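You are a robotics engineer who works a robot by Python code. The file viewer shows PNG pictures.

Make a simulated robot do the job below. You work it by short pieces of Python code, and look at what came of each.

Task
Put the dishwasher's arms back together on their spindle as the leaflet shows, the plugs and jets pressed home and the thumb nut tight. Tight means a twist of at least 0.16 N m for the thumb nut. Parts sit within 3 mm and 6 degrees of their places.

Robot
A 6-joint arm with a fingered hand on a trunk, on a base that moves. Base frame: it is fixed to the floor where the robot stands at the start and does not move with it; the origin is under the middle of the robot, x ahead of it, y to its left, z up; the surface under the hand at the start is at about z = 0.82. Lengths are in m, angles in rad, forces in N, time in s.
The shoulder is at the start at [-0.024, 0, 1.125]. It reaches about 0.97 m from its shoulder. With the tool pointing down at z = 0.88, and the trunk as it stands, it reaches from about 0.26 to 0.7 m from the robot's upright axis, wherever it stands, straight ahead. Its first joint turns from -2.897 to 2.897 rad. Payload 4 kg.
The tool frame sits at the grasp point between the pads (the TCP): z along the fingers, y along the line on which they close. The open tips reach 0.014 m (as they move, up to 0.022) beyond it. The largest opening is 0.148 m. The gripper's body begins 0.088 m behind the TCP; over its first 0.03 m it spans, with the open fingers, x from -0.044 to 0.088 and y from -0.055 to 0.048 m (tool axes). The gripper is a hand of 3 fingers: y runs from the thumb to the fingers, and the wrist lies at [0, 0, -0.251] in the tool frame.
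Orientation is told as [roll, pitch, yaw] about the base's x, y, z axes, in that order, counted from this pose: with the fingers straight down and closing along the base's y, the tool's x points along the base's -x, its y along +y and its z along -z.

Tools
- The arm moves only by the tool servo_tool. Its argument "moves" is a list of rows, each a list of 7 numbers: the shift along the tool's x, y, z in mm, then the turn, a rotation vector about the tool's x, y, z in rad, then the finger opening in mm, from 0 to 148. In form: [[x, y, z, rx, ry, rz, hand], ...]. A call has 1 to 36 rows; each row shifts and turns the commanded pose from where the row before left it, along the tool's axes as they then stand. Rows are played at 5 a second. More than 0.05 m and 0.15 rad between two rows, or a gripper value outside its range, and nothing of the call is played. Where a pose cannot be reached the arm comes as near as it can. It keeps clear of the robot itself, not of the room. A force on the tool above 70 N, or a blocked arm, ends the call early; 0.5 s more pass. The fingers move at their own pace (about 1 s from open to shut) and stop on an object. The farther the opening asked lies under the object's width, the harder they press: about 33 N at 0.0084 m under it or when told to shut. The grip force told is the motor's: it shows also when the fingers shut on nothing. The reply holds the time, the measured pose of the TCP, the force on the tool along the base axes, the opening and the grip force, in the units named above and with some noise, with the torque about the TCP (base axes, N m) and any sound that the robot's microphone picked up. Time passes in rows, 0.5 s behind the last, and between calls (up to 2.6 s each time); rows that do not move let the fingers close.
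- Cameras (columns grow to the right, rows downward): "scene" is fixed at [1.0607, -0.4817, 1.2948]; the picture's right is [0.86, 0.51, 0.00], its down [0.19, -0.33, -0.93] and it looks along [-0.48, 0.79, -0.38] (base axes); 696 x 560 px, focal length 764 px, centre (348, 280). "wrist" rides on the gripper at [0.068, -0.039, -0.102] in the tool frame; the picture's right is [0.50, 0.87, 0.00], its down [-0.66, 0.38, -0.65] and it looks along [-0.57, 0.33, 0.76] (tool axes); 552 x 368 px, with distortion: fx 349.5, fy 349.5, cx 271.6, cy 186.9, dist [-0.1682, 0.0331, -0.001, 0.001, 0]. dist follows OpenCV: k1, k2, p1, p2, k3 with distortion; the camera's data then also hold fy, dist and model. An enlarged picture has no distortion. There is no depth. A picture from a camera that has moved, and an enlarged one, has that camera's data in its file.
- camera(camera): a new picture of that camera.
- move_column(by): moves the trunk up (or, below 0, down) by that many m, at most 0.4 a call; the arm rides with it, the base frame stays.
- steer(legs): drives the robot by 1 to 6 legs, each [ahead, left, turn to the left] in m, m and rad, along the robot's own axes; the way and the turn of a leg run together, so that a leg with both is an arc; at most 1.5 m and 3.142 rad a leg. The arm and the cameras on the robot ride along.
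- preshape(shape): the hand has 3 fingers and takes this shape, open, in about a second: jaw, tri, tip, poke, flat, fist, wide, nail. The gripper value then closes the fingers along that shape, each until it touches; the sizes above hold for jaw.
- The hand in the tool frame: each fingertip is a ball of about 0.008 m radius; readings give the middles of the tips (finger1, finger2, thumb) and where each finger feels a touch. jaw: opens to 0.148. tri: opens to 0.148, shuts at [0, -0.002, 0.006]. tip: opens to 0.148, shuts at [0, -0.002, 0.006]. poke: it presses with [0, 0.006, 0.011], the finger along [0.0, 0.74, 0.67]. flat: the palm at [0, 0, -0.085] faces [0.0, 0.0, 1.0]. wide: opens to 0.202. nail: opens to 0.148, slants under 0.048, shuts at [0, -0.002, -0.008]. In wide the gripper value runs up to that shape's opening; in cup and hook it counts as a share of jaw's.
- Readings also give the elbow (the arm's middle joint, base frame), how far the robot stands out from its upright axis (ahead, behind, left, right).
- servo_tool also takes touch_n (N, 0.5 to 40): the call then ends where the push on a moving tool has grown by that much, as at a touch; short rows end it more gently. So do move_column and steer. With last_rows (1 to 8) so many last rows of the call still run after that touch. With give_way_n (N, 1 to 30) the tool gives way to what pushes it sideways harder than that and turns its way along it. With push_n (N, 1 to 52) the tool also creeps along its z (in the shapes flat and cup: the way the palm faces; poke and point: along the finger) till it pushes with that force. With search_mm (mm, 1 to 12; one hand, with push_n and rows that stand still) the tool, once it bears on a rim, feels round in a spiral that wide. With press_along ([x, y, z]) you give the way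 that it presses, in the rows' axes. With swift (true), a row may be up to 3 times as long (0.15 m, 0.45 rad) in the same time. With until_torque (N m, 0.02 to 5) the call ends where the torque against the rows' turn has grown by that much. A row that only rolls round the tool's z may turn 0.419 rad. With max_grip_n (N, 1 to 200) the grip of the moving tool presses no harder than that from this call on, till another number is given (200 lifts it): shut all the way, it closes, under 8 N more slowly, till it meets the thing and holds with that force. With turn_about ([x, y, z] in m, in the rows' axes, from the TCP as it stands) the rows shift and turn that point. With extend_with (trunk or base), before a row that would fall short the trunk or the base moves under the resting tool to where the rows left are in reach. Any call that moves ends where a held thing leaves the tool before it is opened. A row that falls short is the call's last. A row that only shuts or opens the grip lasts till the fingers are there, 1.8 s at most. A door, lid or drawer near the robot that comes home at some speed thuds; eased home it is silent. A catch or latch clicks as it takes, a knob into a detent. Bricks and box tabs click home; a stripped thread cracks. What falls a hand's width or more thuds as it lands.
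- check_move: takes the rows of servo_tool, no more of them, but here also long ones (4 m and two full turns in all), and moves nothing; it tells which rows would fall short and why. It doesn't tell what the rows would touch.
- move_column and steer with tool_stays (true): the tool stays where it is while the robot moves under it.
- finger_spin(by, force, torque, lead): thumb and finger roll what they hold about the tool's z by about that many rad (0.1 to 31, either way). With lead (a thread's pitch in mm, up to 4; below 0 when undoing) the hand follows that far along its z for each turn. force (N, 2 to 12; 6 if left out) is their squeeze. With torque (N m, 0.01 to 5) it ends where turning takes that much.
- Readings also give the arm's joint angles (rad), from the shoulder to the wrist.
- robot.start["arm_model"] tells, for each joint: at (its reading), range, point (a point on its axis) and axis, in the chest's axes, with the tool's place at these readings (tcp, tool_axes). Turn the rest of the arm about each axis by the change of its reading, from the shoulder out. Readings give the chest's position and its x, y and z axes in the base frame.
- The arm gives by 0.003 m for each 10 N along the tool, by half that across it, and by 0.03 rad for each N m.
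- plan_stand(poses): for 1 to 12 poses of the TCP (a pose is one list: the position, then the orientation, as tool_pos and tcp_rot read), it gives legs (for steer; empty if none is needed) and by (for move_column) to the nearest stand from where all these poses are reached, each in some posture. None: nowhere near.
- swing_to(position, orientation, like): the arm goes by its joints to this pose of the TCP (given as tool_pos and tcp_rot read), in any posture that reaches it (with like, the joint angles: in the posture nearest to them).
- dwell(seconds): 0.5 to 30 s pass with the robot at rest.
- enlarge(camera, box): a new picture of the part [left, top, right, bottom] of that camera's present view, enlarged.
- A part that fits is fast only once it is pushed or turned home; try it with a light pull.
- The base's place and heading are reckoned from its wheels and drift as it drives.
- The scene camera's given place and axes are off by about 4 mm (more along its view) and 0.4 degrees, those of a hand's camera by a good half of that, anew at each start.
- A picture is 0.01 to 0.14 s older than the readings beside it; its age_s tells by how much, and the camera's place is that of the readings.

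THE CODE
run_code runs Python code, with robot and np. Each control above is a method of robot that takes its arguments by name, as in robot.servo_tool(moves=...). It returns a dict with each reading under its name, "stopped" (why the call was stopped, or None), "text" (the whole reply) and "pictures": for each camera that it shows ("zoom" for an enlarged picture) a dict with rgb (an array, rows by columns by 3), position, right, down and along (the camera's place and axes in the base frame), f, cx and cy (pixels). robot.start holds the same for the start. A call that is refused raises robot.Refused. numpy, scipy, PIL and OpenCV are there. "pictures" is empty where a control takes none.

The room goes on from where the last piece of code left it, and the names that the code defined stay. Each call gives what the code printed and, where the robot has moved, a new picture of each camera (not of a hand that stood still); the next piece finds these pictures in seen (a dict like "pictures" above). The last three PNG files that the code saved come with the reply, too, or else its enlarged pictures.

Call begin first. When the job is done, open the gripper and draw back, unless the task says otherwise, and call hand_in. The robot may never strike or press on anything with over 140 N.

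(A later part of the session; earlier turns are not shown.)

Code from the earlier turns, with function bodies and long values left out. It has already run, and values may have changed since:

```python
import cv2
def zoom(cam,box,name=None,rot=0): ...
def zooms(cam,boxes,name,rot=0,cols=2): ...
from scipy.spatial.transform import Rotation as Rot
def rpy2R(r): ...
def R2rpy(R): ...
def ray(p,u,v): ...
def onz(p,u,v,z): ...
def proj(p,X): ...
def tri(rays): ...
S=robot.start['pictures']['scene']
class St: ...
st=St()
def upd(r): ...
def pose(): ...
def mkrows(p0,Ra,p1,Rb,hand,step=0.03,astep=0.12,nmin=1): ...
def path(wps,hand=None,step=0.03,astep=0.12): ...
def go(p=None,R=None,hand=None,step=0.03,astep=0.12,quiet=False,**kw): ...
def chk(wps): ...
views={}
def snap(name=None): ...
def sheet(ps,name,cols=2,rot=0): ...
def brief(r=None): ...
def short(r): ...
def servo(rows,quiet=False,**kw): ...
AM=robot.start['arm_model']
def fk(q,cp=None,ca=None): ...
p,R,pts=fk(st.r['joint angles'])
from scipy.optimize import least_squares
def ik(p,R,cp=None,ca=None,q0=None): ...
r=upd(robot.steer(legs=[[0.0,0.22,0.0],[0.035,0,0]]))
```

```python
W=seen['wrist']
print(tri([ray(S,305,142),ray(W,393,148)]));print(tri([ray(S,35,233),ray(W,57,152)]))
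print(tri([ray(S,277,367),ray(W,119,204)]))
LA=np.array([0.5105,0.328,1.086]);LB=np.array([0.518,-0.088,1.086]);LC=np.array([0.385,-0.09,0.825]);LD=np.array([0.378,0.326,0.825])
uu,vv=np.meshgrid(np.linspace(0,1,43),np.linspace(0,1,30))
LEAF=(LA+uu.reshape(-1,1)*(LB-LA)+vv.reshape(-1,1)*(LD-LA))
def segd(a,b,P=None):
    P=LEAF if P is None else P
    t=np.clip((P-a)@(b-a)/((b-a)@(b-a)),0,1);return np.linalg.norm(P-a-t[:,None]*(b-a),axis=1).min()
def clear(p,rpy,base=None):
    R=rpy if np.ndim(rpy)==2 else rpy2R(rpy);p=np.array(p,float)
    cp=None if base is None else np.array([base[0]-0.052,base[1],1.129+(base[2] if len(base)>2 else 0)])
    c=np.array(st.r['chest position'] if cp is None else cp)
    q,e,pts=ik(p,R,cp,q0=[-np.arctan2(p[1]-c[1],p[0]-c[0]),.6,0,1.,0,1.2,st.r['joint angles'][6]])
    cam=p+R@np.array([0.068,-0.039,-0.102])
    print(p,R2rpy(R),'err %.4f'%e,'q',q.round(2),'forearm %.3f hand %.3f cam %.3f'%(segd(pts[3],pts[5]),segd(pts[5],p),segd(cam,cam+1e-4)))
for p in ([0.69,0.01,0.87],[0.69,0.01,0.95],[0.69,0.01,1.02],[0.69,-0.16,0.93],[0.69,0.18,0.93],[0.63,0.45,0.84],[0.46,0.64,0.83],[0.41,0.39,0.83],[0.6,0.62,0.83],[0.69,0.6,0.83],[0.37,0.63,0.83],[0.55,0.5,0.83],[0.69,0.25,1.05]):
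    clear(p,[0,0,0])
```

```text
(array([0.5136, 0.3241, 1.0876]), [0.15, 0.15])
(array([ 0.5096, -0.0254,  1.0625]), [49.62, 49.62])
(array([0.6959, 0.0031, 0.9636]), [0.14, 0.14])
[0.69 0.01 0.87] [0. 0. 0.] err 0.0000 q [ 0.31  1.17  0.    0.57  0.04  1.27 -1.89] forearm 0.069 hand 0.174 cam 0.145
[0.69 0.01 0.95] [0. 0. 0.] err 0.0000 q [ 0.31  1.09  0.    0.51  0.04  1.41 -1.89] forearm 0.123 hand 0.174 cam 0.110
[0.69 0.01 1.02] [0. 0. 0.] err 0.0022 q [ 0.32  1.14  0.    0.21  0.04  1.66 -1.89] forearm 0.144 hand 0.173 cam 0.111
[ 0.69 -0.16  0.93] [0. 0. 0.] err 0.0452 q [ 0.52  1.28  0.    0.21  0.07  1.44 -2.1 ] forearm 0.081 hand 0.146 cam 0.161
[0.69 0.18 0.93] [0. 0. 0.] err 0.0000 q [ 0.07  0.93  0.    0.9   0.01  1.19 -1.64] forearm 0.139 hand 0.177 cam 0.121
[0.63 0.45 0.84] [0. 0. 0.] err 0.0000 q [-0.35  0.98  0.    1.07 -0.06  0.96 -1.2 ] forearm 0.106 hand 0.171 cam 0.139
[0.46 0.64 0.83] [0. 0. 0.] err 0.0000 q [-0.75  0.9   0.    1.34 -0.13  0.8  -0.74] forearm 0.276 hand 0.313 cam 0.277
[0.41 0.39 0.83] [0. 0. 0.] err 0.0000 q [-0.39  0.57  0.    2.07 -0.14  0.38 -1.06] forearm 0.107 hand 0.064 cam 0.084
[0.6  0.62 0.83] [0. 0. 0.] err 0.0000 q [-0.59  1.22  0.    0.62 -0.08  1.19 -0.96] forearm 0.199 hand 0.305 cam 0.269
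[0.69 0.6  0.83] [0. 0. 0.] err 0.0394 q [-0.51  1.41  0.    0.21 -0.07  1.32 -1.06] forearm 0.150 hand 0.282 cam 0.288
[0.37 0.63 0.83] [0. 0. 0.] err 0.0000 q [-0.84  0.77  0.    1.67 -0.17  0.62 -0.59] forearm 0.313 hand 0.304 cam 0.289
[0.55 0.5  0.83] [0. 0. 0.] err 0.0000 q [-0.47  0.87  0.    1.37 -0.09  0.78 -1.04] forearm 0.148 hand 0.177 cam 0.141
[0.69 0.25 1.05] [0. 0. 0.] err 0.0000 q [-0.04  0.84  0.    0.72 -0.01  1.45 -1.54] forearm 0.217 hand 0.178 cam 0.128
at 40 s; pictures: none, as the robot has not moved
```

```python
for i in range(4):
    r=robot.camera(camera='wrist');p=r['pictures']['wrist'];print(p['position'],p['right'],p['along'],r.get('tool_pos'),list(r.keys()))
for i in range(4):
    r=upd(robot.dwell(seconds=0.5));brief();print(r['joint angles'],r['chest position'])
r=upd(robot.move_column(by=0.035));print(r['text'])
go([0.5,0.35,1.22],[0,0,0.5])
go([0.55,0.42,1.08],[0,0,1.05])
```

```text
[0.3563 0.2253 1.32  ] [-0.0014  1.     -0.0012] [ 0.6514  0.0001 -0.7587] None ['stopped', 'text', 'taken', 'pictures']
[0.3563 0.2253 1.32  ] [-0.0014  1.     -0.0012] [ 0.6514  0.0001 -0.7587] None ['stopped', 'text', 'taken', 'pictures']
[0.3563 0.2253 1.32  ] [-0.0014  1.     -0.0012] [ 0.6514  0.0001 -0.7587] None ['stopped', 'text', 'taken', 'pictures']
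[0.3563 0.2253 1.32  ] [-0.0014  1.     -0.0012] [ 0.6514  0.0001 -0.7587] None ['stopped', 'text', 'taken', 'pictures']
t 40.2 pos [0.4329, 0.2248, 1.2189] rot [-0.004, 0.002, -0.523] F [-0.5, 0.4, -0.3] T [0.0, -0.01, -0.02] w 0.1481 g 0.0 stop None
    mean force : [-0.03, -0.2, 0.07]
[-0.005, -0.031, 0.0, 1.651, -0.002, 1.391, -1.047] [-0.0183, 0.2266, 1.1295]
t 40.7 pos [0.4327, 0.2248, 1.2189] rot [-0.004, 0.002, -0.523] F [-0.7, 0.3, 0.2] T [0.02, -0.02, -0.01] w 0.1481 g 0.0 stop None
    mean force : [0.12, 0.05, -0.04]
[-0.005, -0.031, 0.0, 1.651, -0.002, 1.391, -1.047] [-0.0185, 0.2266, 1.1295]
t 41.2 pos [0.4327, 0.2248, 1.2189] rot [-0.004, 0.002, -0.523] F [-0.2, 0.3, 0.2] T [0.0, -0.01, 0.06] w 0.1481 g 0.1 stop None
    mean force : [0.03, 0.02, -0.05]
[-0.005, -0.031, 0.0, 1.651, -0.002, 1.391, -1.047] [-0.0185, 0.2266, 1.1295]
t 41.7 pos [0.4327, 0.2248, 1.2189] rot [-0.004, 0.002, -0.523] F [0.7, -0.1, -0.5] T [0.02, 0.02, -0.01] w 0.1481 g 0.0 stop None
    mean force : [0.46, 0.03, 0.19]
[-0.005, -0.031, 0.0, 1.651, -0.002, 1.391, -1.047] [-0.0185, 0.2266, 1.1295]
clock: 42.8
tool_pos: [0.4294, 0.227, 1.2529]
tcp_rot: [-0.001, -0.002, -0.523]
wrist_force: [-0.5, 0.4, 0.0]
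wrist_torque: [-0.03, -0.08, 0.0]
width: 0.1481
gripper_force: 0.1
shape: jaw
fingertips: [[0.0712, 0.0403, 0.0065], [-0.0714, 0.0407, 0.0066], [-0.0001, -0.0819, 0.0058]]
joint angles: [-0.005, -0.021, 0.0, 1.7, -0.003, 1.381, -1.047]
elbow: [0.0853, 0.2259, 1.5303]
trunk travel left (down, up): [-0.31, 0.007]
robot x, y, heading: [0.0339, 0.2268, -0.004]
stands out: [0.486, 0.26, 0.331, 0.26]
chest position: [-0.0078, 0.226, 1.1636]
chest axes: [[0.9966, -0.0045, -0.0826], [0.0045, 1.0, 0.0], [0.0826, -0.0004, 0.9966]]
t 45.1 pos [0.5041, 0.3492, 1.2225] rot [0.002, 0.006, 0.498] F [0.4, -0.1, -0.1] T [0.02, -0.01, 0.0] w 0.1481 g 0.0 stop None
t 46.9 pos [0.5495, 0.42, 1.0773] rot [0.002, 0.001, 1.05] F [0.7, 0.1, -0.2] T [0.01, -0.03, 0.04] w 0.1481 g 0.1 stop None
at 47 s; pictures: scene, wrist
```

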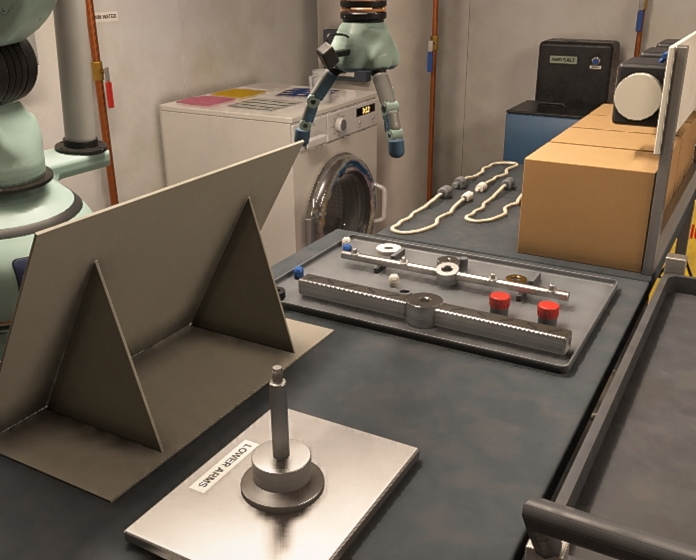

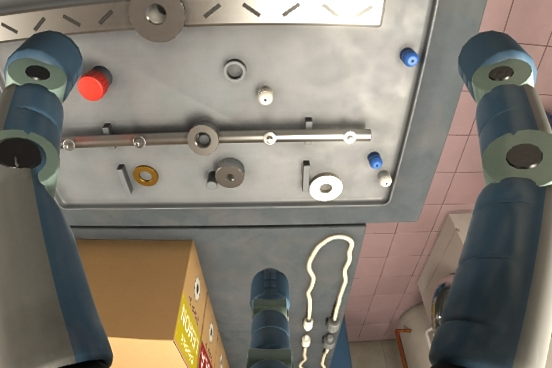

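```python
snap('t1')
zooms('wrist',[[290,140,410,215],[110,115,260,210],[205,45,295,115],[55,0,195,110]],'a.png',180)
zooms('scene',[[330,225,420,297],[410,245,500,317],[480,265,580,365],[265,255,335,311]],'b.png')
```

```text
at 47 s; pictures: a.png, b.png
```

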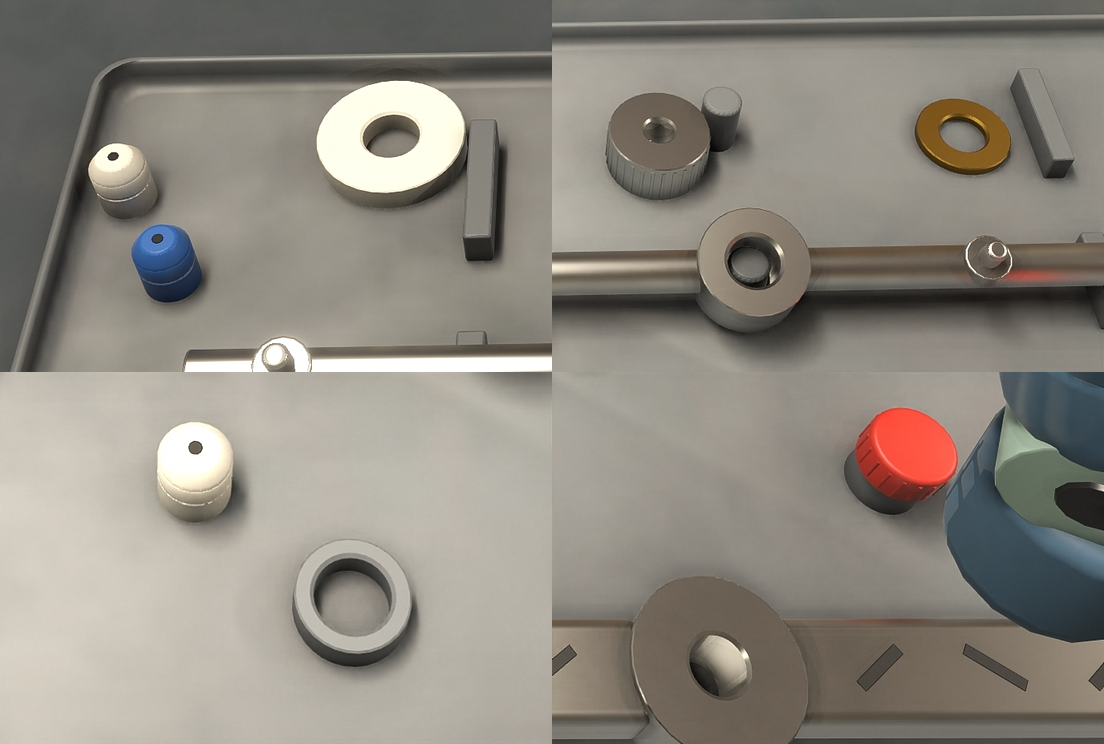

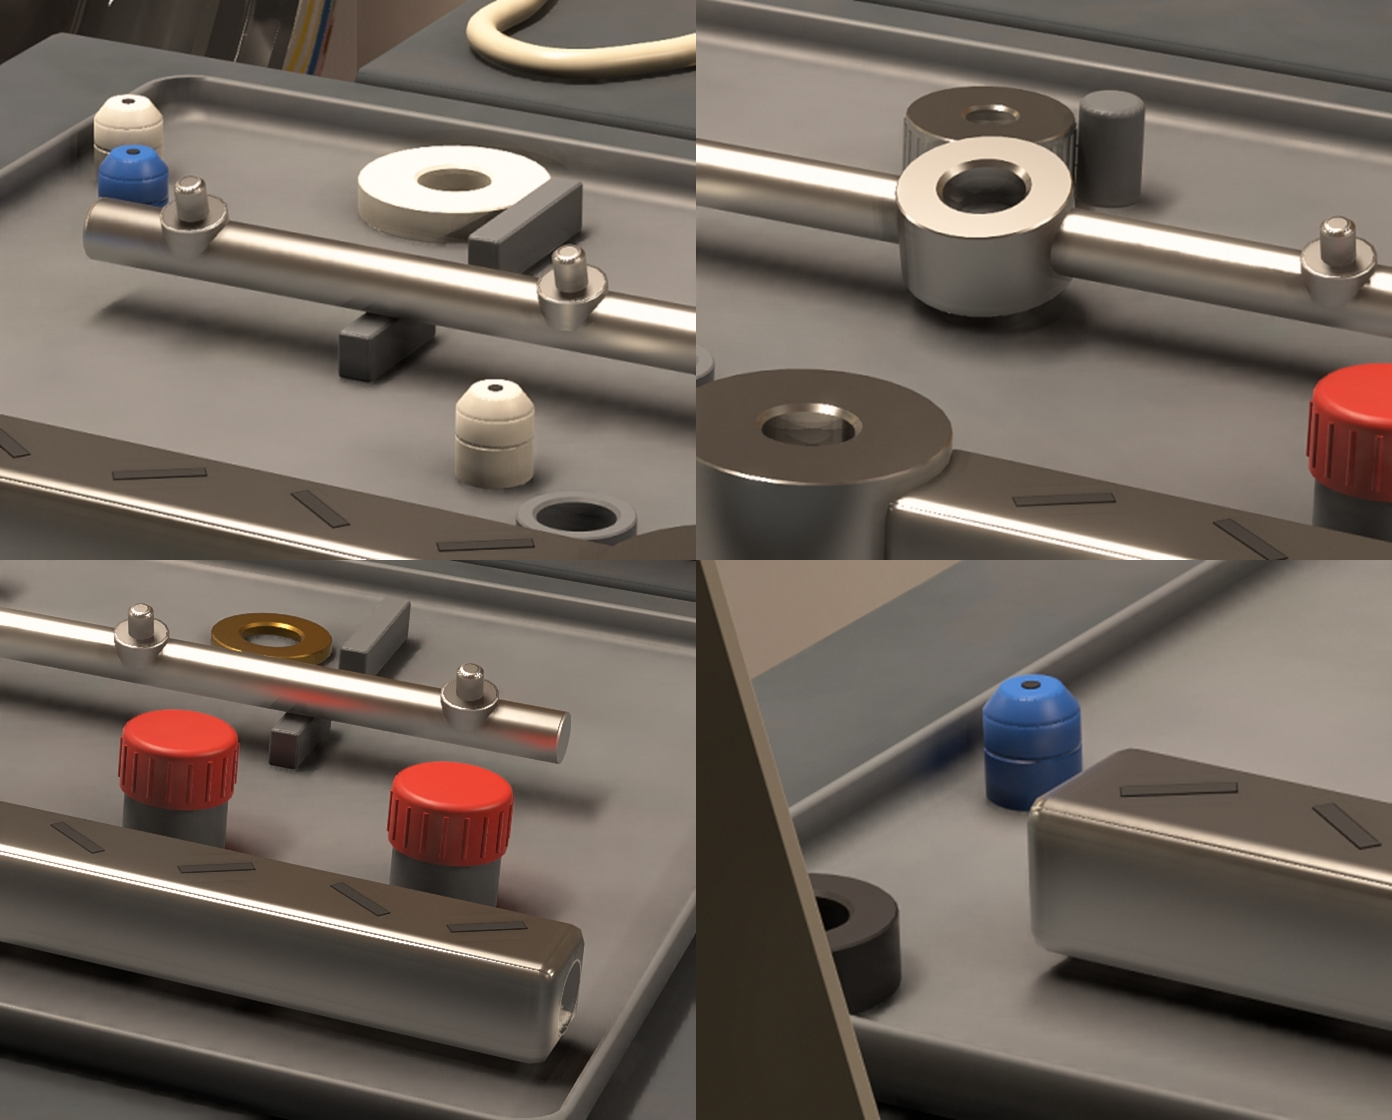

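```python
HE=np.zeros(6); SC=np.zeros(6)
def fixcam(p,d):
    q=dict(p);Rc=np.stack([p['right'],p['down'],p['along']],1)
    U,_,Vt=np.linalg.svd(Rc);Rc=U@Vt
    q['position']=np.array(p['position'])+Rc@d[:3]
    Rn=Rc@Rot.from_rotvec(d[3:]).as_matrix()
    q['right'],q['down'],q['along']=Rn.T
    return q
def rawlook(cam,X,half,base=None,d=None):
    base=base or robot.camera(camera=cam)['pictures'][cam]
    b=fixcam(base,(HE if cam=='wrist' else SC) if d is None else d)
    u,v=proj(b,X);H,Wd=base['rgb'].shape[:2]
    dist=np.linalg.norm(np.array(X)-b['position'])
    hv=max(half*b['f']/dist,H/12);hu=hv*Wd/H
    if not(5<u<Wd-5 and 5<v<H-5) or (np.array(X)-b['position'])@b['along']<0.03: return None
    u=np.clip(u,hu,Wd-hu);v=np.clip(v,hv,H-hv)
    return zoom(cam,[max(0,round(u-hu)),max(0,round(v-hv)),min(Wd,round(u+hu)),min(H,round(v+hv))])
def look(cam,X,half,base=None):
    p=rawlook(cam,X,half,base)
    return None if p is None else fixcam(p,HE if cam=='wrist' else SC)
W=views['t1']
J={}
for n,(s,w) in dict(w1=((394,275),(266,96)),b1=((299,267),(411,58)),b2=((347,245),(378,163)),w2=((346.5,238),(388,182))).items():
    X,e=tri([ray(S,*s),ray(W,*w)]);J[n]=X;print(n,X,e)
p=rawlook('wrist',J['b2'],0.01);print({k:v for k,v in p.items() if k!='rgb'});print({k:v for k,v in W.items() if k!='rgb'})
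def dot(p,X,r=0.006):
    # dark hole on top of a jet, near the projected point
    u,v=proj(p,X);s=p['f']/np.linalg.norm(X-p['position'])
    im=p['rgb'].astype(float);g=im.max(2)
    bg=cv2.morphologyEx(g,cv2.MORPH_CLOSE,cv2.getStructuringElement(cv2.MORPH_ELLIPSE,(int(s*.005)|1,)*2))
    m=((g<0.62*bg)&(bg>110)).astype(np.uint8)
    n,lab,stt,cen=cv2.connectedComponentsWithStats(m);best=None
    for i in range(1,n):
        a=stt[i,4]/(np.pi*(s*0.00125)**2);d=np.hypot(*(cen[i]-[u,v]))/s
        fill=stt[i,4]/(stt[i,2]*stt[i,3])
        if 0.2<a<2 and d<r and fill>0.55 and (best is None or d<best[0]): best=(d,cen[i],a)
    return None if best is None else best[1]
obs=[]
def collect(cam='wrist'):
    base=robot.camera(camera=cam)['pictures'][cam];out=[]
    for n,X in J.items():
        p=rawlook(cam,X,0.015,base)
        if p is None: continue
        c=dot(fixcam(p,HE if cam=='wrist' else SC),X,0.008)
        im=p['rgb'].copy()
        if c is not None:
            obs.append((cam,n,p,c));cv2.circle(im,(int(c[0]),int(c[1])),12,(255,0,0),1)
        out.append(cv2.resize(im,(276,184)))
    return out
ims=collect()+collect('scene');sheet(ims,'a.png',4)
```

```text
w1 [0.5543 0.5035 0.8508] [0.46, 0.46]
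b1 [0.4086 0.4589 0.8493] [2.86, 2.86]
b2 [0.4191 0.5893 0.8493] [2.06, 2.06]
w2 [0.4005 0.6185 0.8502] [2.0, 2.0]
{'position': array([0.5497, 0.3419, 1.1807]), 'right': array([-1.    , -0.0022,  0.0016]), 'down': array([-0.0006,  0.7562,  0.6544]), 'along': array([-0.0025,  0.6543, -0.7562]), 'f': 1979.6, 'cx': -355.5, 'cy': 329.0, 'age_s': 0.042}
{'position': array([0.5497, 0.3419, 1.1807]), 'right': array([-1.    , -0.0022,  0.0016]), 'down': array([-0.0006,  0.7562,  0.6544]), 'along': array([-0.0025,  0.6543, -0.7562]), 'f': 349.5, 'cx': 271.6, 'cy': 186.9, 'fy': 349.5, 'dist': array([-0.1682,  0.0331, -0.001 ,  0.001 ,  0.    ]), 'model': 'radial', 'age_s': 0.042}
at 47 s; pictures: a.png
```

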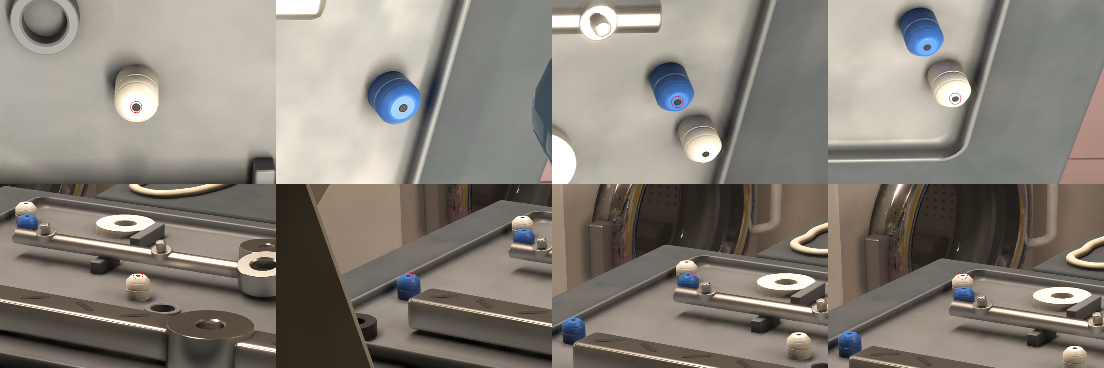

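```python
CAMP=np.array([0.068,-0.039,-0.102]);CAMA=np.array([-0.567,0.327,0.756])
def viewpose(X,dist,yaw,tilt=0.,off=0.0):
    # tool pose whose camera looks at X from dist; tilt>0 leans so the camera looks more steeply down
    Rr=rpy2R([0,0,yaw]);right=Rr@np.array([0.5,0.866,0])
    Rr=Rot.from_rotvec(right*tilt).as_matrix()@Rr
    a=Rot.from_rotvec(right*off).as_matrix()@(Rr@CAMA)
    return np.array(X)-a*dist-Rr@CAMP,Rr
C=[0.47,0.55,0.85]
cands=[viewpose(C,0.28,1.05,0.35,0.15),viewpose(C,0.27,1.75,0.2,0.2),viewpose(C,0.27,0.3,0.3,0.2),viewpose(C,0.3,-0.5,0.3,0.2),viewpose(C,0.27,-1.4,0.3,0.2),viewpose(C,0.27,-2.2,0.2,0.25),viewpose(C,0.27,-3.0,0.1,0.25)]
def clear(p,rpy,base=None):
    R=rpy if np.ndim(rpy)==2 else rpy2R(rpy);p=np.array(p,float)
    cp=None if base is None else np.array([base[0]-0.042,base[1],st.r['chest position'][2]])
    c=np.array(st.r['chest position'] if cp is None else cp)
    q1=-np.arctan2(p[1]-c[1],p[0]-c[0]);yw=R2rpy(R)[2]
    if yw>2.2: yw-=2*np.pi
    q,e,pts=ik(p,R,cp,q0=[q1,.6,0,1.,0,1.2,-1.57-yw-q1])
    cam=p+R@CAMP
    print(p,R2rpy(R).round(2),'err %.4f'%e,'q',q.round(2),'forearm %.3f hand %.3f cam %.3f'%(segd(pts[3],pts[5]),segd(pts[5],p),segd(cam,cam+1e-4)))
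for p,R in cands: clear(p,R)
```

```text
[0.4702 0.5293 1.0009] [-0.18  0.3   1.02] err 0.0000 q [-0.73  0.7   0.    1.42 -0.34  1.21 -1.73] forearm 0.318 hand 0.202 cam 0.172
[0.4874 0.5297 0.9913] [-0.1   0.17  1.74] err 0.0000 q [-0.68  0.6   0.    1.61 -0.33  0.89 -2.43] forearm 0.288 hand 0.204 cam 0.160
[0.4616 0.5407 0.9932] [-0.15  0.26  0.28] err 0.0000 q [-0.66  0.75  0.    1.33 -0.1   1.29 -1.17] forearm 0.293 hand 0.213 cam 0.199
[0.4512 0.5494 1.0226] [-0.15  0.26 -0.52] err 0.0000 q [-0.59  0.67  0.    1.38  0.12  1.28 -0.53] forearm 0.280 hand 0.223 cam 0.251
[0.4619 0.5595 0.9932] [-0.15  0.26 -1.42] err 0.0000 q [-0.53  0.62  0.    1.58  0.31  0.95  0.16] forearm 0.228 hand 0.205 cam 0.278
[0.4713 0.5637 0.9951] [-0.1   0.17 -2.21] err 0.0000 q [-0.59  0.54  0.    1.7   0.17  0.71  1.09] forearm 0.246 hand 0.217 cam 0.295
[0.4921 0.5675 0.993 ] [-0.05  0.09 -3.  ] err 0.0000 q [-0.64  0.6   0.    1.59 -0.07  0.79  2.11] forearm 0.276 hand 0.235 cam 0.284
at 47 s; pictures: none, as the robot has not moved
```

```python
obs=[o for o in obs if o[0]=='wrist']
ims=[];k=0
go([0.5,0.52,1.06],None,quiet=True)
for p,R in cands:
    go(p,R,quiet=True);upd(robot.dwell(seconds=0.5));k+=1;snap('c%d'%k)
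    ims+=collect()
sheet(ims,'a.png',4);sheet([views['c%d'%i] for i in range(1,8)],'b.png',3);print(len(obs))
```

```text
24
at 66 s; pictures: scene, wrist, a.png, b.png
```

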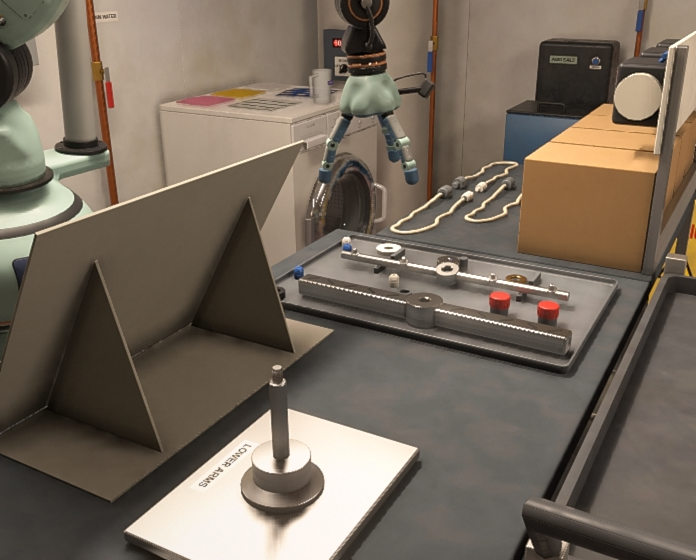

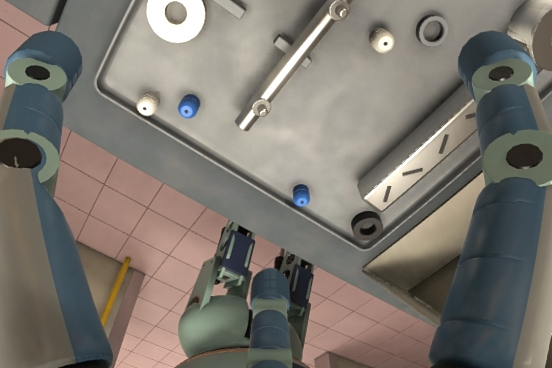

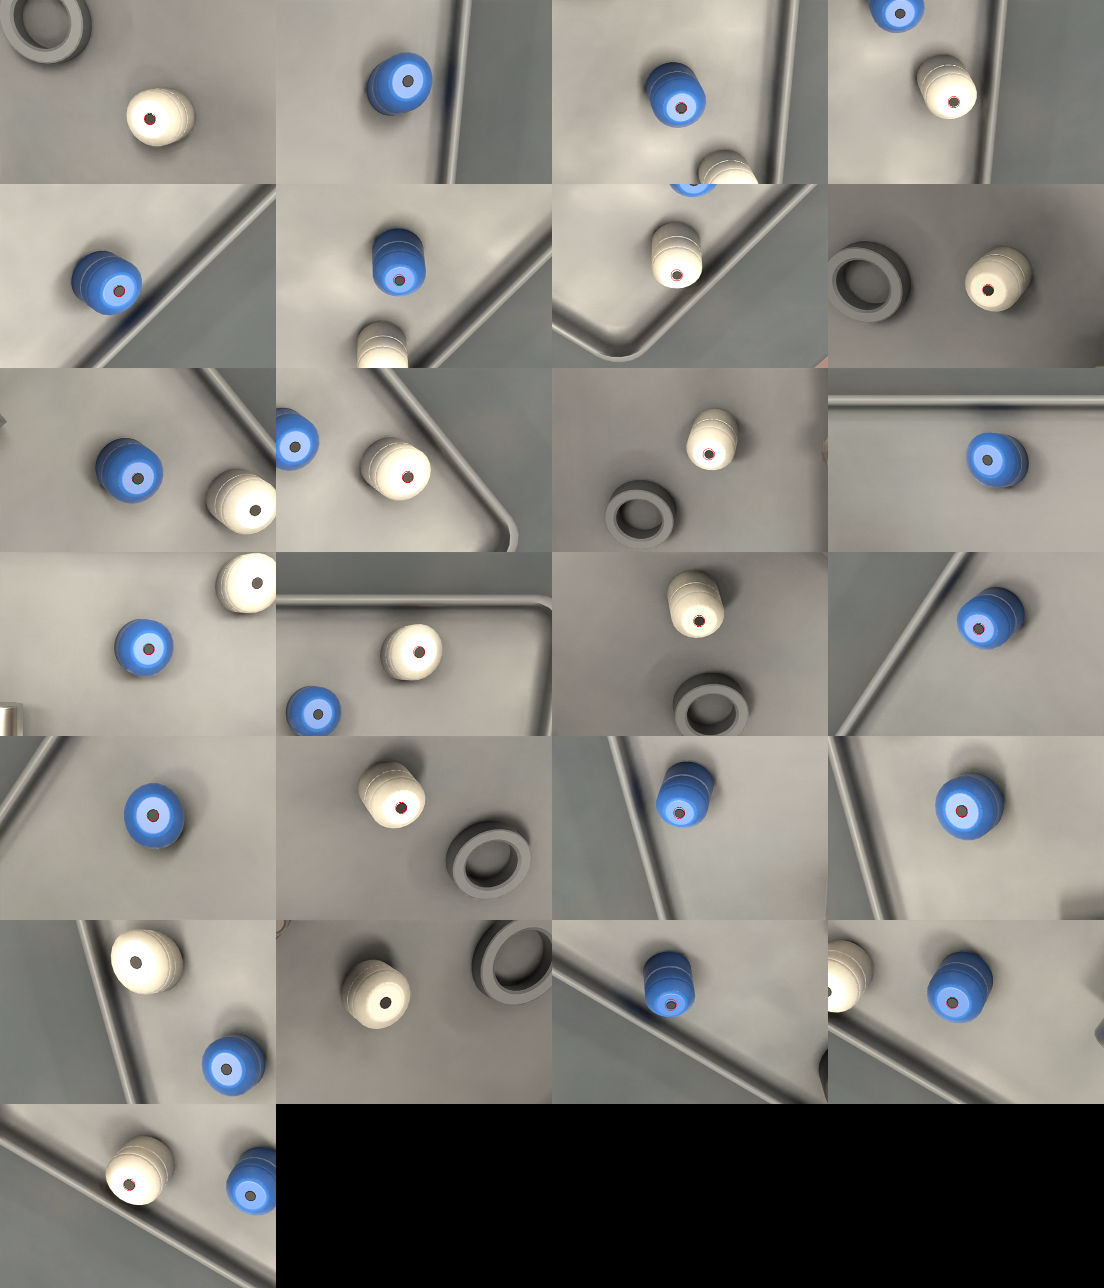

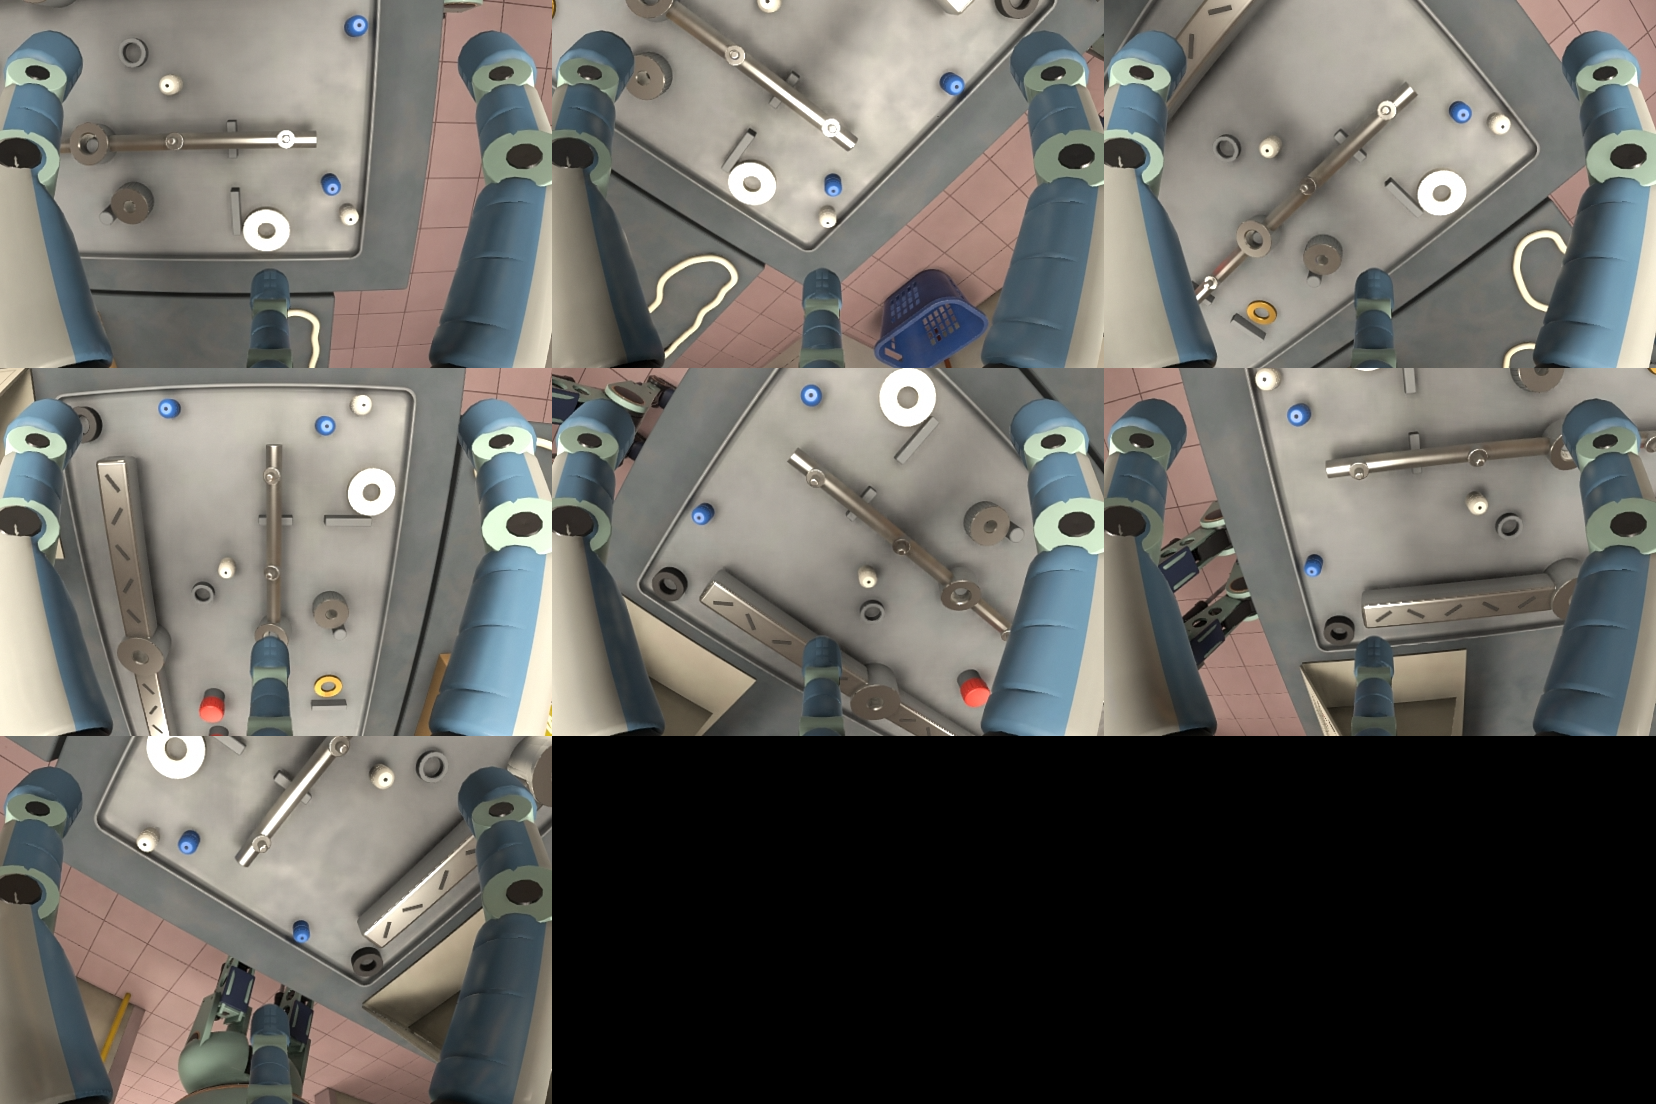

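```python
names=list(J)
def res(x,ob):
    out=[]
    for cam,n,p,c in ob:
        X=x[6+3*names.index(n):9+3*names.index(n)];q=fixcam(p,x[:6])
        out+=list((proj(q,X)-c)/q['f']*np.linalg.norm(X-q['position'])*1000)
    return np.r_[out,x[:3]/0.003*0.2,x[3:6]/0.005*0.2]
x0=np.r_[np.zeros(6),np.concatenate([J[n] for n in names])]
s=least_squares(res,x0,args=(obs,),loss='soft_l1',f_scale=0.3,x_scale=1e-3)
print(s.x[:6]*1000);print(s.x[6:].reshape(-1,3));print(np.round(s.fun[:-6].reshape(-1,2),2).T)
cov=np.linalg.inv(s.jac.T@s.jac)*0.2**2;print(np.sqrt(np.diag(cov))*1000)
```

```text
[ 1.2889  2.0327 -4.1817  4.5442 -1.1009 -1.6576]
[[0.5549 0.5093 0.8475]
 [0.4056 0.4609 0.8455]
 [0.4186 0.5952 0.8476]
 [0.4002 0.6241 0.8478]]
[[ 0.   -0.05  0.03 -0.1  -0.05 -0.11  0.03 -0.69 -0.63  0.71  0.53  0.49  0.21  0.07 -0.11 -0.61 -1.65 -0.53  0.19  0.63  0.85  0.05 -0.21  0.07]
 [ 0.13 -0.16 -0.17 -0.22 -0.04 -0.04  0.23  1.47  1.44 -0.26 -0.44 -0.47  0.1   0.13  0.23  0.36  0.05  0.1  -0.23 -0.12  0.16 -0.14 -0.11 -0.02]]
[0.5081 0.635  1.1498 1.7941 1.7912 2.7382 0.2472 0.294  0.8128 0.4356 0.4167 0.9249 0.2874 0.296  0.8793 0.3897 0.4366 0.8856]
at 66 s; pictures: none, as the robot has not moved
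```

```python
vid=[];keys=[]
for o in obs:
    k=tuple(o[2]['position'])
    if k not in keys: keys.append(k)
    vid.append(keys.index(k))
def res2(x,ob,sig=None):
    out=[]
    for (cam,n,p,c),v in zip(ob,vid):
        i=names.index(n);X=np.r_[x[7+2*i:9+2*i],x[6]];q=fixcam(p,x[:6])
        if sig: q['position']=q['position']+x[15+3*v:18+3*v]
        out+=list((proj(q,X)-c)/q['f']*np.linalg.norm(X-q['position'])*1000)
    out=np.r_[out,x[:3]/0.003*0.05,x[3:6]/0.005*0.05]
    if sig: out=np.r_[out,x[15:]/sig*0.05]
    return out
x0=np.r_[np.zeros(6),.848,np.concatenate([J[n][:2] for n in names])]
s=least_squares(res2,x0,args=(obs,),x_scale=1e-3)
print(s.x[:6]*1000,s.x[6:]);print(np.round(s.fun[:48].reshape(-1,2),2).T);print(vid)
s=least_squares(res2,np.r_[x0,np.zeros(3*len(keys))],args=(obs,0.0007),x_scale=1e-3)
print(s.x[:6]*1000,s.x[6:15]);print(np.round(s.fun[:48].reshape(-1,2),2).T);print(s.x[15:].reshape(-1,3)*1000)
```

```text
[ 1.7453  2.0208 -4.2282  4.3137 -2.1995 -4.1792] [0.8472 0.5552 0.5094 0.4064 0.4615 0.4185 0.5951 0.4    0.6241]
[[-0.11  0.1   0.15 -0.22 -0.13 -0.26 -0.45 -0.67 -0.65  0.69  0.43  0.36  0.28  0.01 -0.16 -0.51 -1.09 -0.57  0.4   0.98  0.97  0.11 -0.03  0.36]
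 [ 0.04 -0.27 -0.36 -0.34 -0.23 -0.28  0.78  1.2   1.06 -0.32 -0.58 -0.6   0.05  0.04  0.16  0.34  0.32  0.1  -0.34 -0.08  0.1   0.02 -0.32 -0.39]]
[0, 0, 0, 1, 1, 1, 2, 2, 2, 3, 3, 3, 4, 4, 4, 5, 5, 5, 6, 6, 6, 7, 7, 7]
[ 0.2742 -0.2065 -0.9652  1.3949  3.8632 -9.9761] [0.845  0.555  0.51   0.4073 0.4617 0.4183 0.5944 0.3995 0.6233]
[[-0.07  0.01  0.06  0.03  0.03 -0.06 -0.06  0.04  0.02  0.02 -0.04  0.02 -0.01 -0.02  0.04 -0.12 -0.09  0.19 -0.01  0.09 -0.07 -0.03 -0.01  0.04]
 [ 0.13 -0.07 -0.06 -0.06  0.02  0.03 -0.07  0.06  0.02  0.1  -0.06 -0.04 -0.02  0.02  0.    0.03 -0.07  0.03  0.04 -0.03 -0.01  0.06  0.02 -0.07]]
[[ 0.0629 -0.1314 -0.6815]
 [ 0.114  -0.1398  0.3317]
 [-0.1628  0.9522  0.8113]
 [-0.7255  0.0796  0.0242]
 [ 0.0394 -0.0236  0.0402]
 [-0.3565 -0.6229  0.7118]
 [ 0.6887 -0.2772 -0.9314]
 [ 0.3398  0.163  -0.3062]]
at 66 s; pictures: none, as the robot has not moved
```

```python
CR=np.stack([[0.5002,0.866,0],[-0.6547,0.3783,-0.6544],[-0.5667,0.3273,0.7562]],1)
U,_,Vt=np.linalg.svd(CR);CR=U@Vt
def toolofcam(p):
    Rc=np.stack([p['right'],p['down'],p['along']],1);R=Rc@CR.T
    return np.array(p['position'])-R@CAMP,R
Q=[];JA=[]
for v in range(len(keys)):
    p=obs[vid.index(v)][2];tp,tR=toolofcam(p);yw=R2rpy(tR)[2]
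    q,e,pts=ik(tp,tR,q0=[-.6,.6,0,1.4,0,1.1,-1.57-yw+.6]);Q.append(q)
    a,b,_=fk(q);L=[]
    for j in [0,1,3,4,5,6]:
        q2=q.copy();q2[j]+=1e-4;a2,b2,_=fk(q2);w=Rot.from_matrix(b2@b.T).as_rotvec()/1e-4
        L.append(np.r_[(a2-a)/1e-4+np.cross(w,p['position']-a),w])
    JA.append(np.array(L).T)
print(np.array(Q).round(2))
def shift(q,d):
    q=dict(q);q['position']=q['position']+d[:3];M=Rot.from_rotvec(d[3:]).as_matrix()
    for k in('right','down','along'): q[k]=M@q[k]
    return q
def res3(x,so,sr):
    out=[]
    for (cam,n,p,c),v in zip(obs,vid):
        i=names.index(n);X=np.r_[x[7+2*i:9+2*i],x[6]];q=shift(fixcam(p,x[:6]),JA[v]@(x[15:21]+x[21+6*v:27+6*v]))
        out+=list((proj(q,X)-c)/q['f']*np.linalg.norm(X-q['position'])*1000)
    return np.r_[out,x[:3]/0.002*0.04,x[3:6]/0.004*0.04,x[15:21]/so*.04,x[21:]/sr*.04]
for so,sr in[(0.005,1e-5),(1e-5,0.001),(0.003,0.0005)]:
    s=least_squares(res3,np.r_[x0,np.zeros(6+6*len(keys))],args=(so,sr),x_scale=1e-3)
    print(so,sr,'HE',s.x[:6]*1000,s.x[6:15],'\noff',s.x[15:21]*1000,'rms',s.fun[:48].std(),'cost',2*s.cost/.04**2);
    if sr>1e-4: print((s.x[21:].reshape(-1,6)*1000).round(1))
```

```text
[[-0.37  0.49  0.    1.48 -0.03  1.09 -2.24]
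 [-0.73  0.7   0.    1.43 -0.34  1.2  -1.73]
 [-0.68  0.6   0.    1.61 -0.33  0.9  -2.43]
 [-0.66  0.75  0.    1.33 -0.1   1.29 -1.17]
 [-0.59  0.68  0.    1.38  0.12  1.28 -0.53]
 [-0.53  0.62  0.    1.58  0.31  0.96  0.16]
 [-0.59  0.54  0.    1.71  0.17  0.7   1.08]
 [-0.64  0.59  0.    1.59 -0.06  0.79  2.11]]
0.005 1e-05 HE [-0.4357 -1.5283  2.3159  4.9169  4.3307  1.1292] [0.8326 0.5526 0.5189 0.4049 0.4683 0.4141 0.6016 0.3949 0.6301] 
off [-18.8336  15.9247  -4.2494  -8.4712 -11.354   -1.3961] rms 0.2926760197176917 cost 2739.830305709462
1e-05 0.001 HE [ 0.6798  0.2457 -1.6155  3.4275  0.2504 -0.2602] [0.8449 0.555  0.509  0.4064 0.4623 0.4188 0.5952 0.4003 0.6243] 
off [ 0.     -0.0001 -0.0001 -0.0001 -0.0001 -0.    ] rms 0.010818756920411465 cost 32.11923865206508
[[ 0.   0.8 -0.  -1.2 -0.7 -0.6]
 [ 0.  -0.8 -0.1  0.4  0.5  0.3]
 [-1.7 -1.1 -0.4  1.  -0.2 -0.1]
 [-0.8 -0.2  0.1  0.   0.2 -0.4]
 [ 0.1 -0.3 -0.5 -0.3 -0.3 -0.2]
 [ 1.2 -1.8  0.6  0.   1.2  1. ]
 [ 0.9  1.8 -0.5 -0.8 -1.6 -0.7]
 [ 0.2  0.7 -0.3  0.3 -0.6  0.6]]
0.003 0.0005 HE [ 1.1364  0.1936 -1.3042  2.9259 -0.6799  0.7036] [0.8466 0.5569 0.5096 0.4087 0.4633 0.421  0.5956 0.4027 0.6246] 
off [ 0.02   -1.3266 -2.0571 -2.0011 -1.2457  0.6756] rms 0.017521990977711503 cost 87.99542617671604
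[[-0.1  0.1  0.2 -0.3  0.1 -0.3]
 [ 0.6 -0.8 -0.   0.1  0.5  0.3]
 [-1.3 -0.5 -0.5  1.  -0.4  0.3]
 [-0.4 -0.2  0.2  0.   0.3 -0.2]
 [ 0.1  0.1 -0.3 -0.2 -0.3 -0.2]
 [ 0.8 -1.4  0.7 -0.2  1.3  0.6]
 [ 0.4  1.9 -0.3 -0.9 -1.2 -0.9]
 [-0.   0.7 -0.   0.4 -0.4  0.5]]
at 66 s; pictures: none, as the robot has not moved
```

```python
s=least_squares(res3,np.r_[x0,np.zeros(6+6*len(keys))],args=(1e-5,0.001),x_scale=1e-3)
HE=s.x[:6].copy()
for i,n in enumerate(names): J[n]=np.r_[s.x[7+2*i:9+2*i],s.x[6]]
servo(path([([0.52,0.55,1.05],[0,0,-2.2]),([0.62,0.45,1.10],[0,0,-2.1]),([0.68,0.2,1.03],[0,0,-2.09])]))
r=upd(robot.preshape(shape='tip'));print(r['fingertips'],r['width'])
for w in (80,60,45,30,20,12,0):
    r=servo([[0,0,0,0,0,0,w]]*3,quiet=True);print(w,r['width'],r['fingertips'],r['gripper_force'])
r=servo([[0,0,0,0,0,0,30]]*3,quiet=True)
a=look('scene',pose()[0]+[0,0,.03],0.07)
r=upd(robot.preshape(shape='nail'));print(r['fingertips'],r['width'])
for w in (60,48,40,30,20,12,0):
    r=servo([[0,0,0,0,0,0,w]]*3,quiet=True);print(w,r['width'],r['fingertips'],r['gripper_force'])
r=servo([[0,0,0,0,0,0,30]]*3,quiet=True)
b=look('scene',pose()[0]+[0,0,.03],0.07)
sheet([a,b],'a.png')
```

```text
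t 70.7 pos [0.6798, 0.199, 1.032] rot [0.0, 0.003, -2.092] F [0.0, -0.4, -0.8] T [-0.01, 0.01, -0.01] w 0.1481 g 0.1 stop None
[[0.0712, 0.0403, 0.0065], [-0.0714, 0.0407, 0.0066], [-0.0001, -0.0819, 0.0058]] 0.1481
80 0.08 [[0.0418, 0.0246, 0.006], [-0.0415, 0.0236, 0.0048], [-0.0001, -0.0477, 0.0058]] 0.1
60 0.0598 [[0.0318, 0.0189, 0.0055], [-0.0321, 0.0186, 0.0057], [0.0001, -0.0385, 0.0068]] 0.1
45 0.0441 [[0.0259, 0.0151, 0.0064], [-0.026, 0.0149, 0.0062], [0.0002, -0.0297, 0.0054]] 0.1
30 0.0284 [[0.0186, 0.0113, 0.0068], [-0.0186, 0.0107, 0.0065], [0.0004, -0.0233, 0.0066]] 0.1
20 0.0199 [[0.0151, 0.0091, 0.0058], [-0.0153, 0.0093, 0.0063], [-0.0006, -0.0182, 0.0058]] 0.1
12 0.0106 [[0.0105, 0.0069, 0.0063], [-0.0116, 0.0058, 0.0053], [0.0008, -0.0135, 0.0059]] 0.0
0 0.0001 [[0.005, 0.0046, 0.0059], [-0.0051, 0.0041, 0.0058], [0.0009, -0.0043, 0.0065]] 32.7
[[0.0698, 0.0407, 0.0055], [-0.0696, 0.0401, 0.006], [0.0002, -0.0823, 0.0058]] 0.139
60 0.0581 [[0.0289, 0.0168, -0.0013], [-0.0299, 0.0171, -0.0014], [-0.0005, -0.0371, -0.0003]] 0.2
48 0.0485 [[0.027, 0.0167, -0.0084], [-0.0283, 0.0158, -0.0081], [-0.0002, -0.0324, -0.0079]] 0.1
40 0.0446 [[0.0239, 0.0135, -0.0094], [-0.0233, 0.0126, -0.0089], [0.0, -0.0281, -0.0078]] 0.1
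30 0.0286 [[0.0192, 0.0105, -0.0077], [-0.0193, 0.011, -0.0077], [0.0, -0.023, -0.0077]] 0.1
20 0.0191 [[0.0147, 0.0088, -0.0082], [-0.0156, 0.0084, -0.0076], [0.0001, -0.0177, -0.0083]] 0.0
12 0.0117 [[0.0116, 0.0047, -0.0086], [-0.012, 0.0068, -0.0083], [-0.0005, -0.0145, -0.0093]] 0.1
0 0.0 [[0.0047, 0.004, -0.0089], [-0.0067, 0.0033, -0.0092], [0.0003, -0.0049, -0.0091]] 33.0
at 95 s; pictures: scene, wrist, a.png
```

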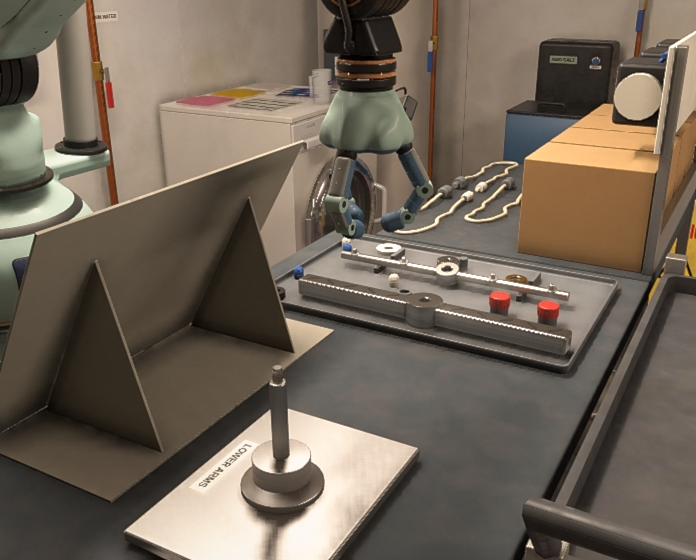

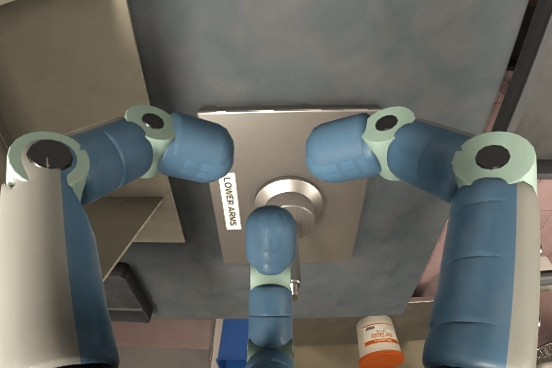

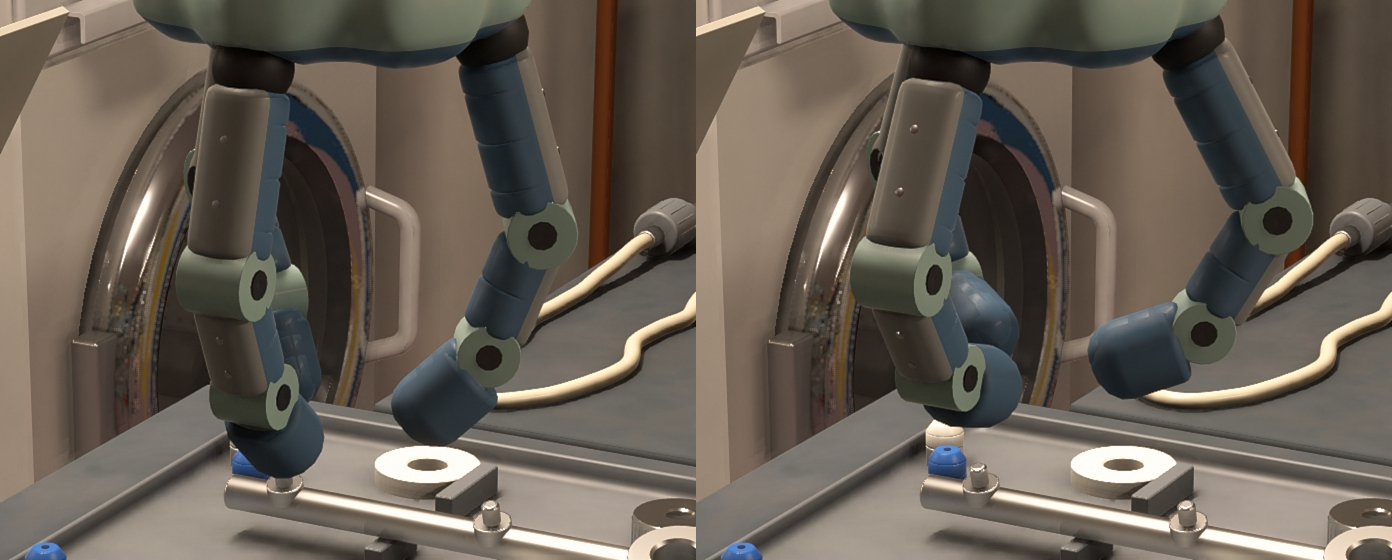

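```python
upd(robot.preshape(shape='tip'));st.hand=148
go([0.70,0.14,1.02],[0,0,-2.09]);upd(robot.dwell(seconds=.5))
SP=np.array([0.696,0.005,0.9])
sp_w=look('wrist',SP,0.06);sp_s=look('scene',SP,0.075)
sp_wt=look('wrist',SP+[0,0,.055],0.015);sp_st=look('scene',SP+[0,0,.055],0.015)
sheet([sp_w,sp_s,sp_wt,sp_st],'a.png')
```

```text
t 96.9 pos [0.7005, 0.1397, 1.0179] rot [-0.003, 0.001, -2.085] F [-0.3, 0.1, -0.7] T [-0.06, -0.01, 0.0] w 0.148 g 0.1 stop None
at 97 s; pictures: scene, wrist, a.png
```

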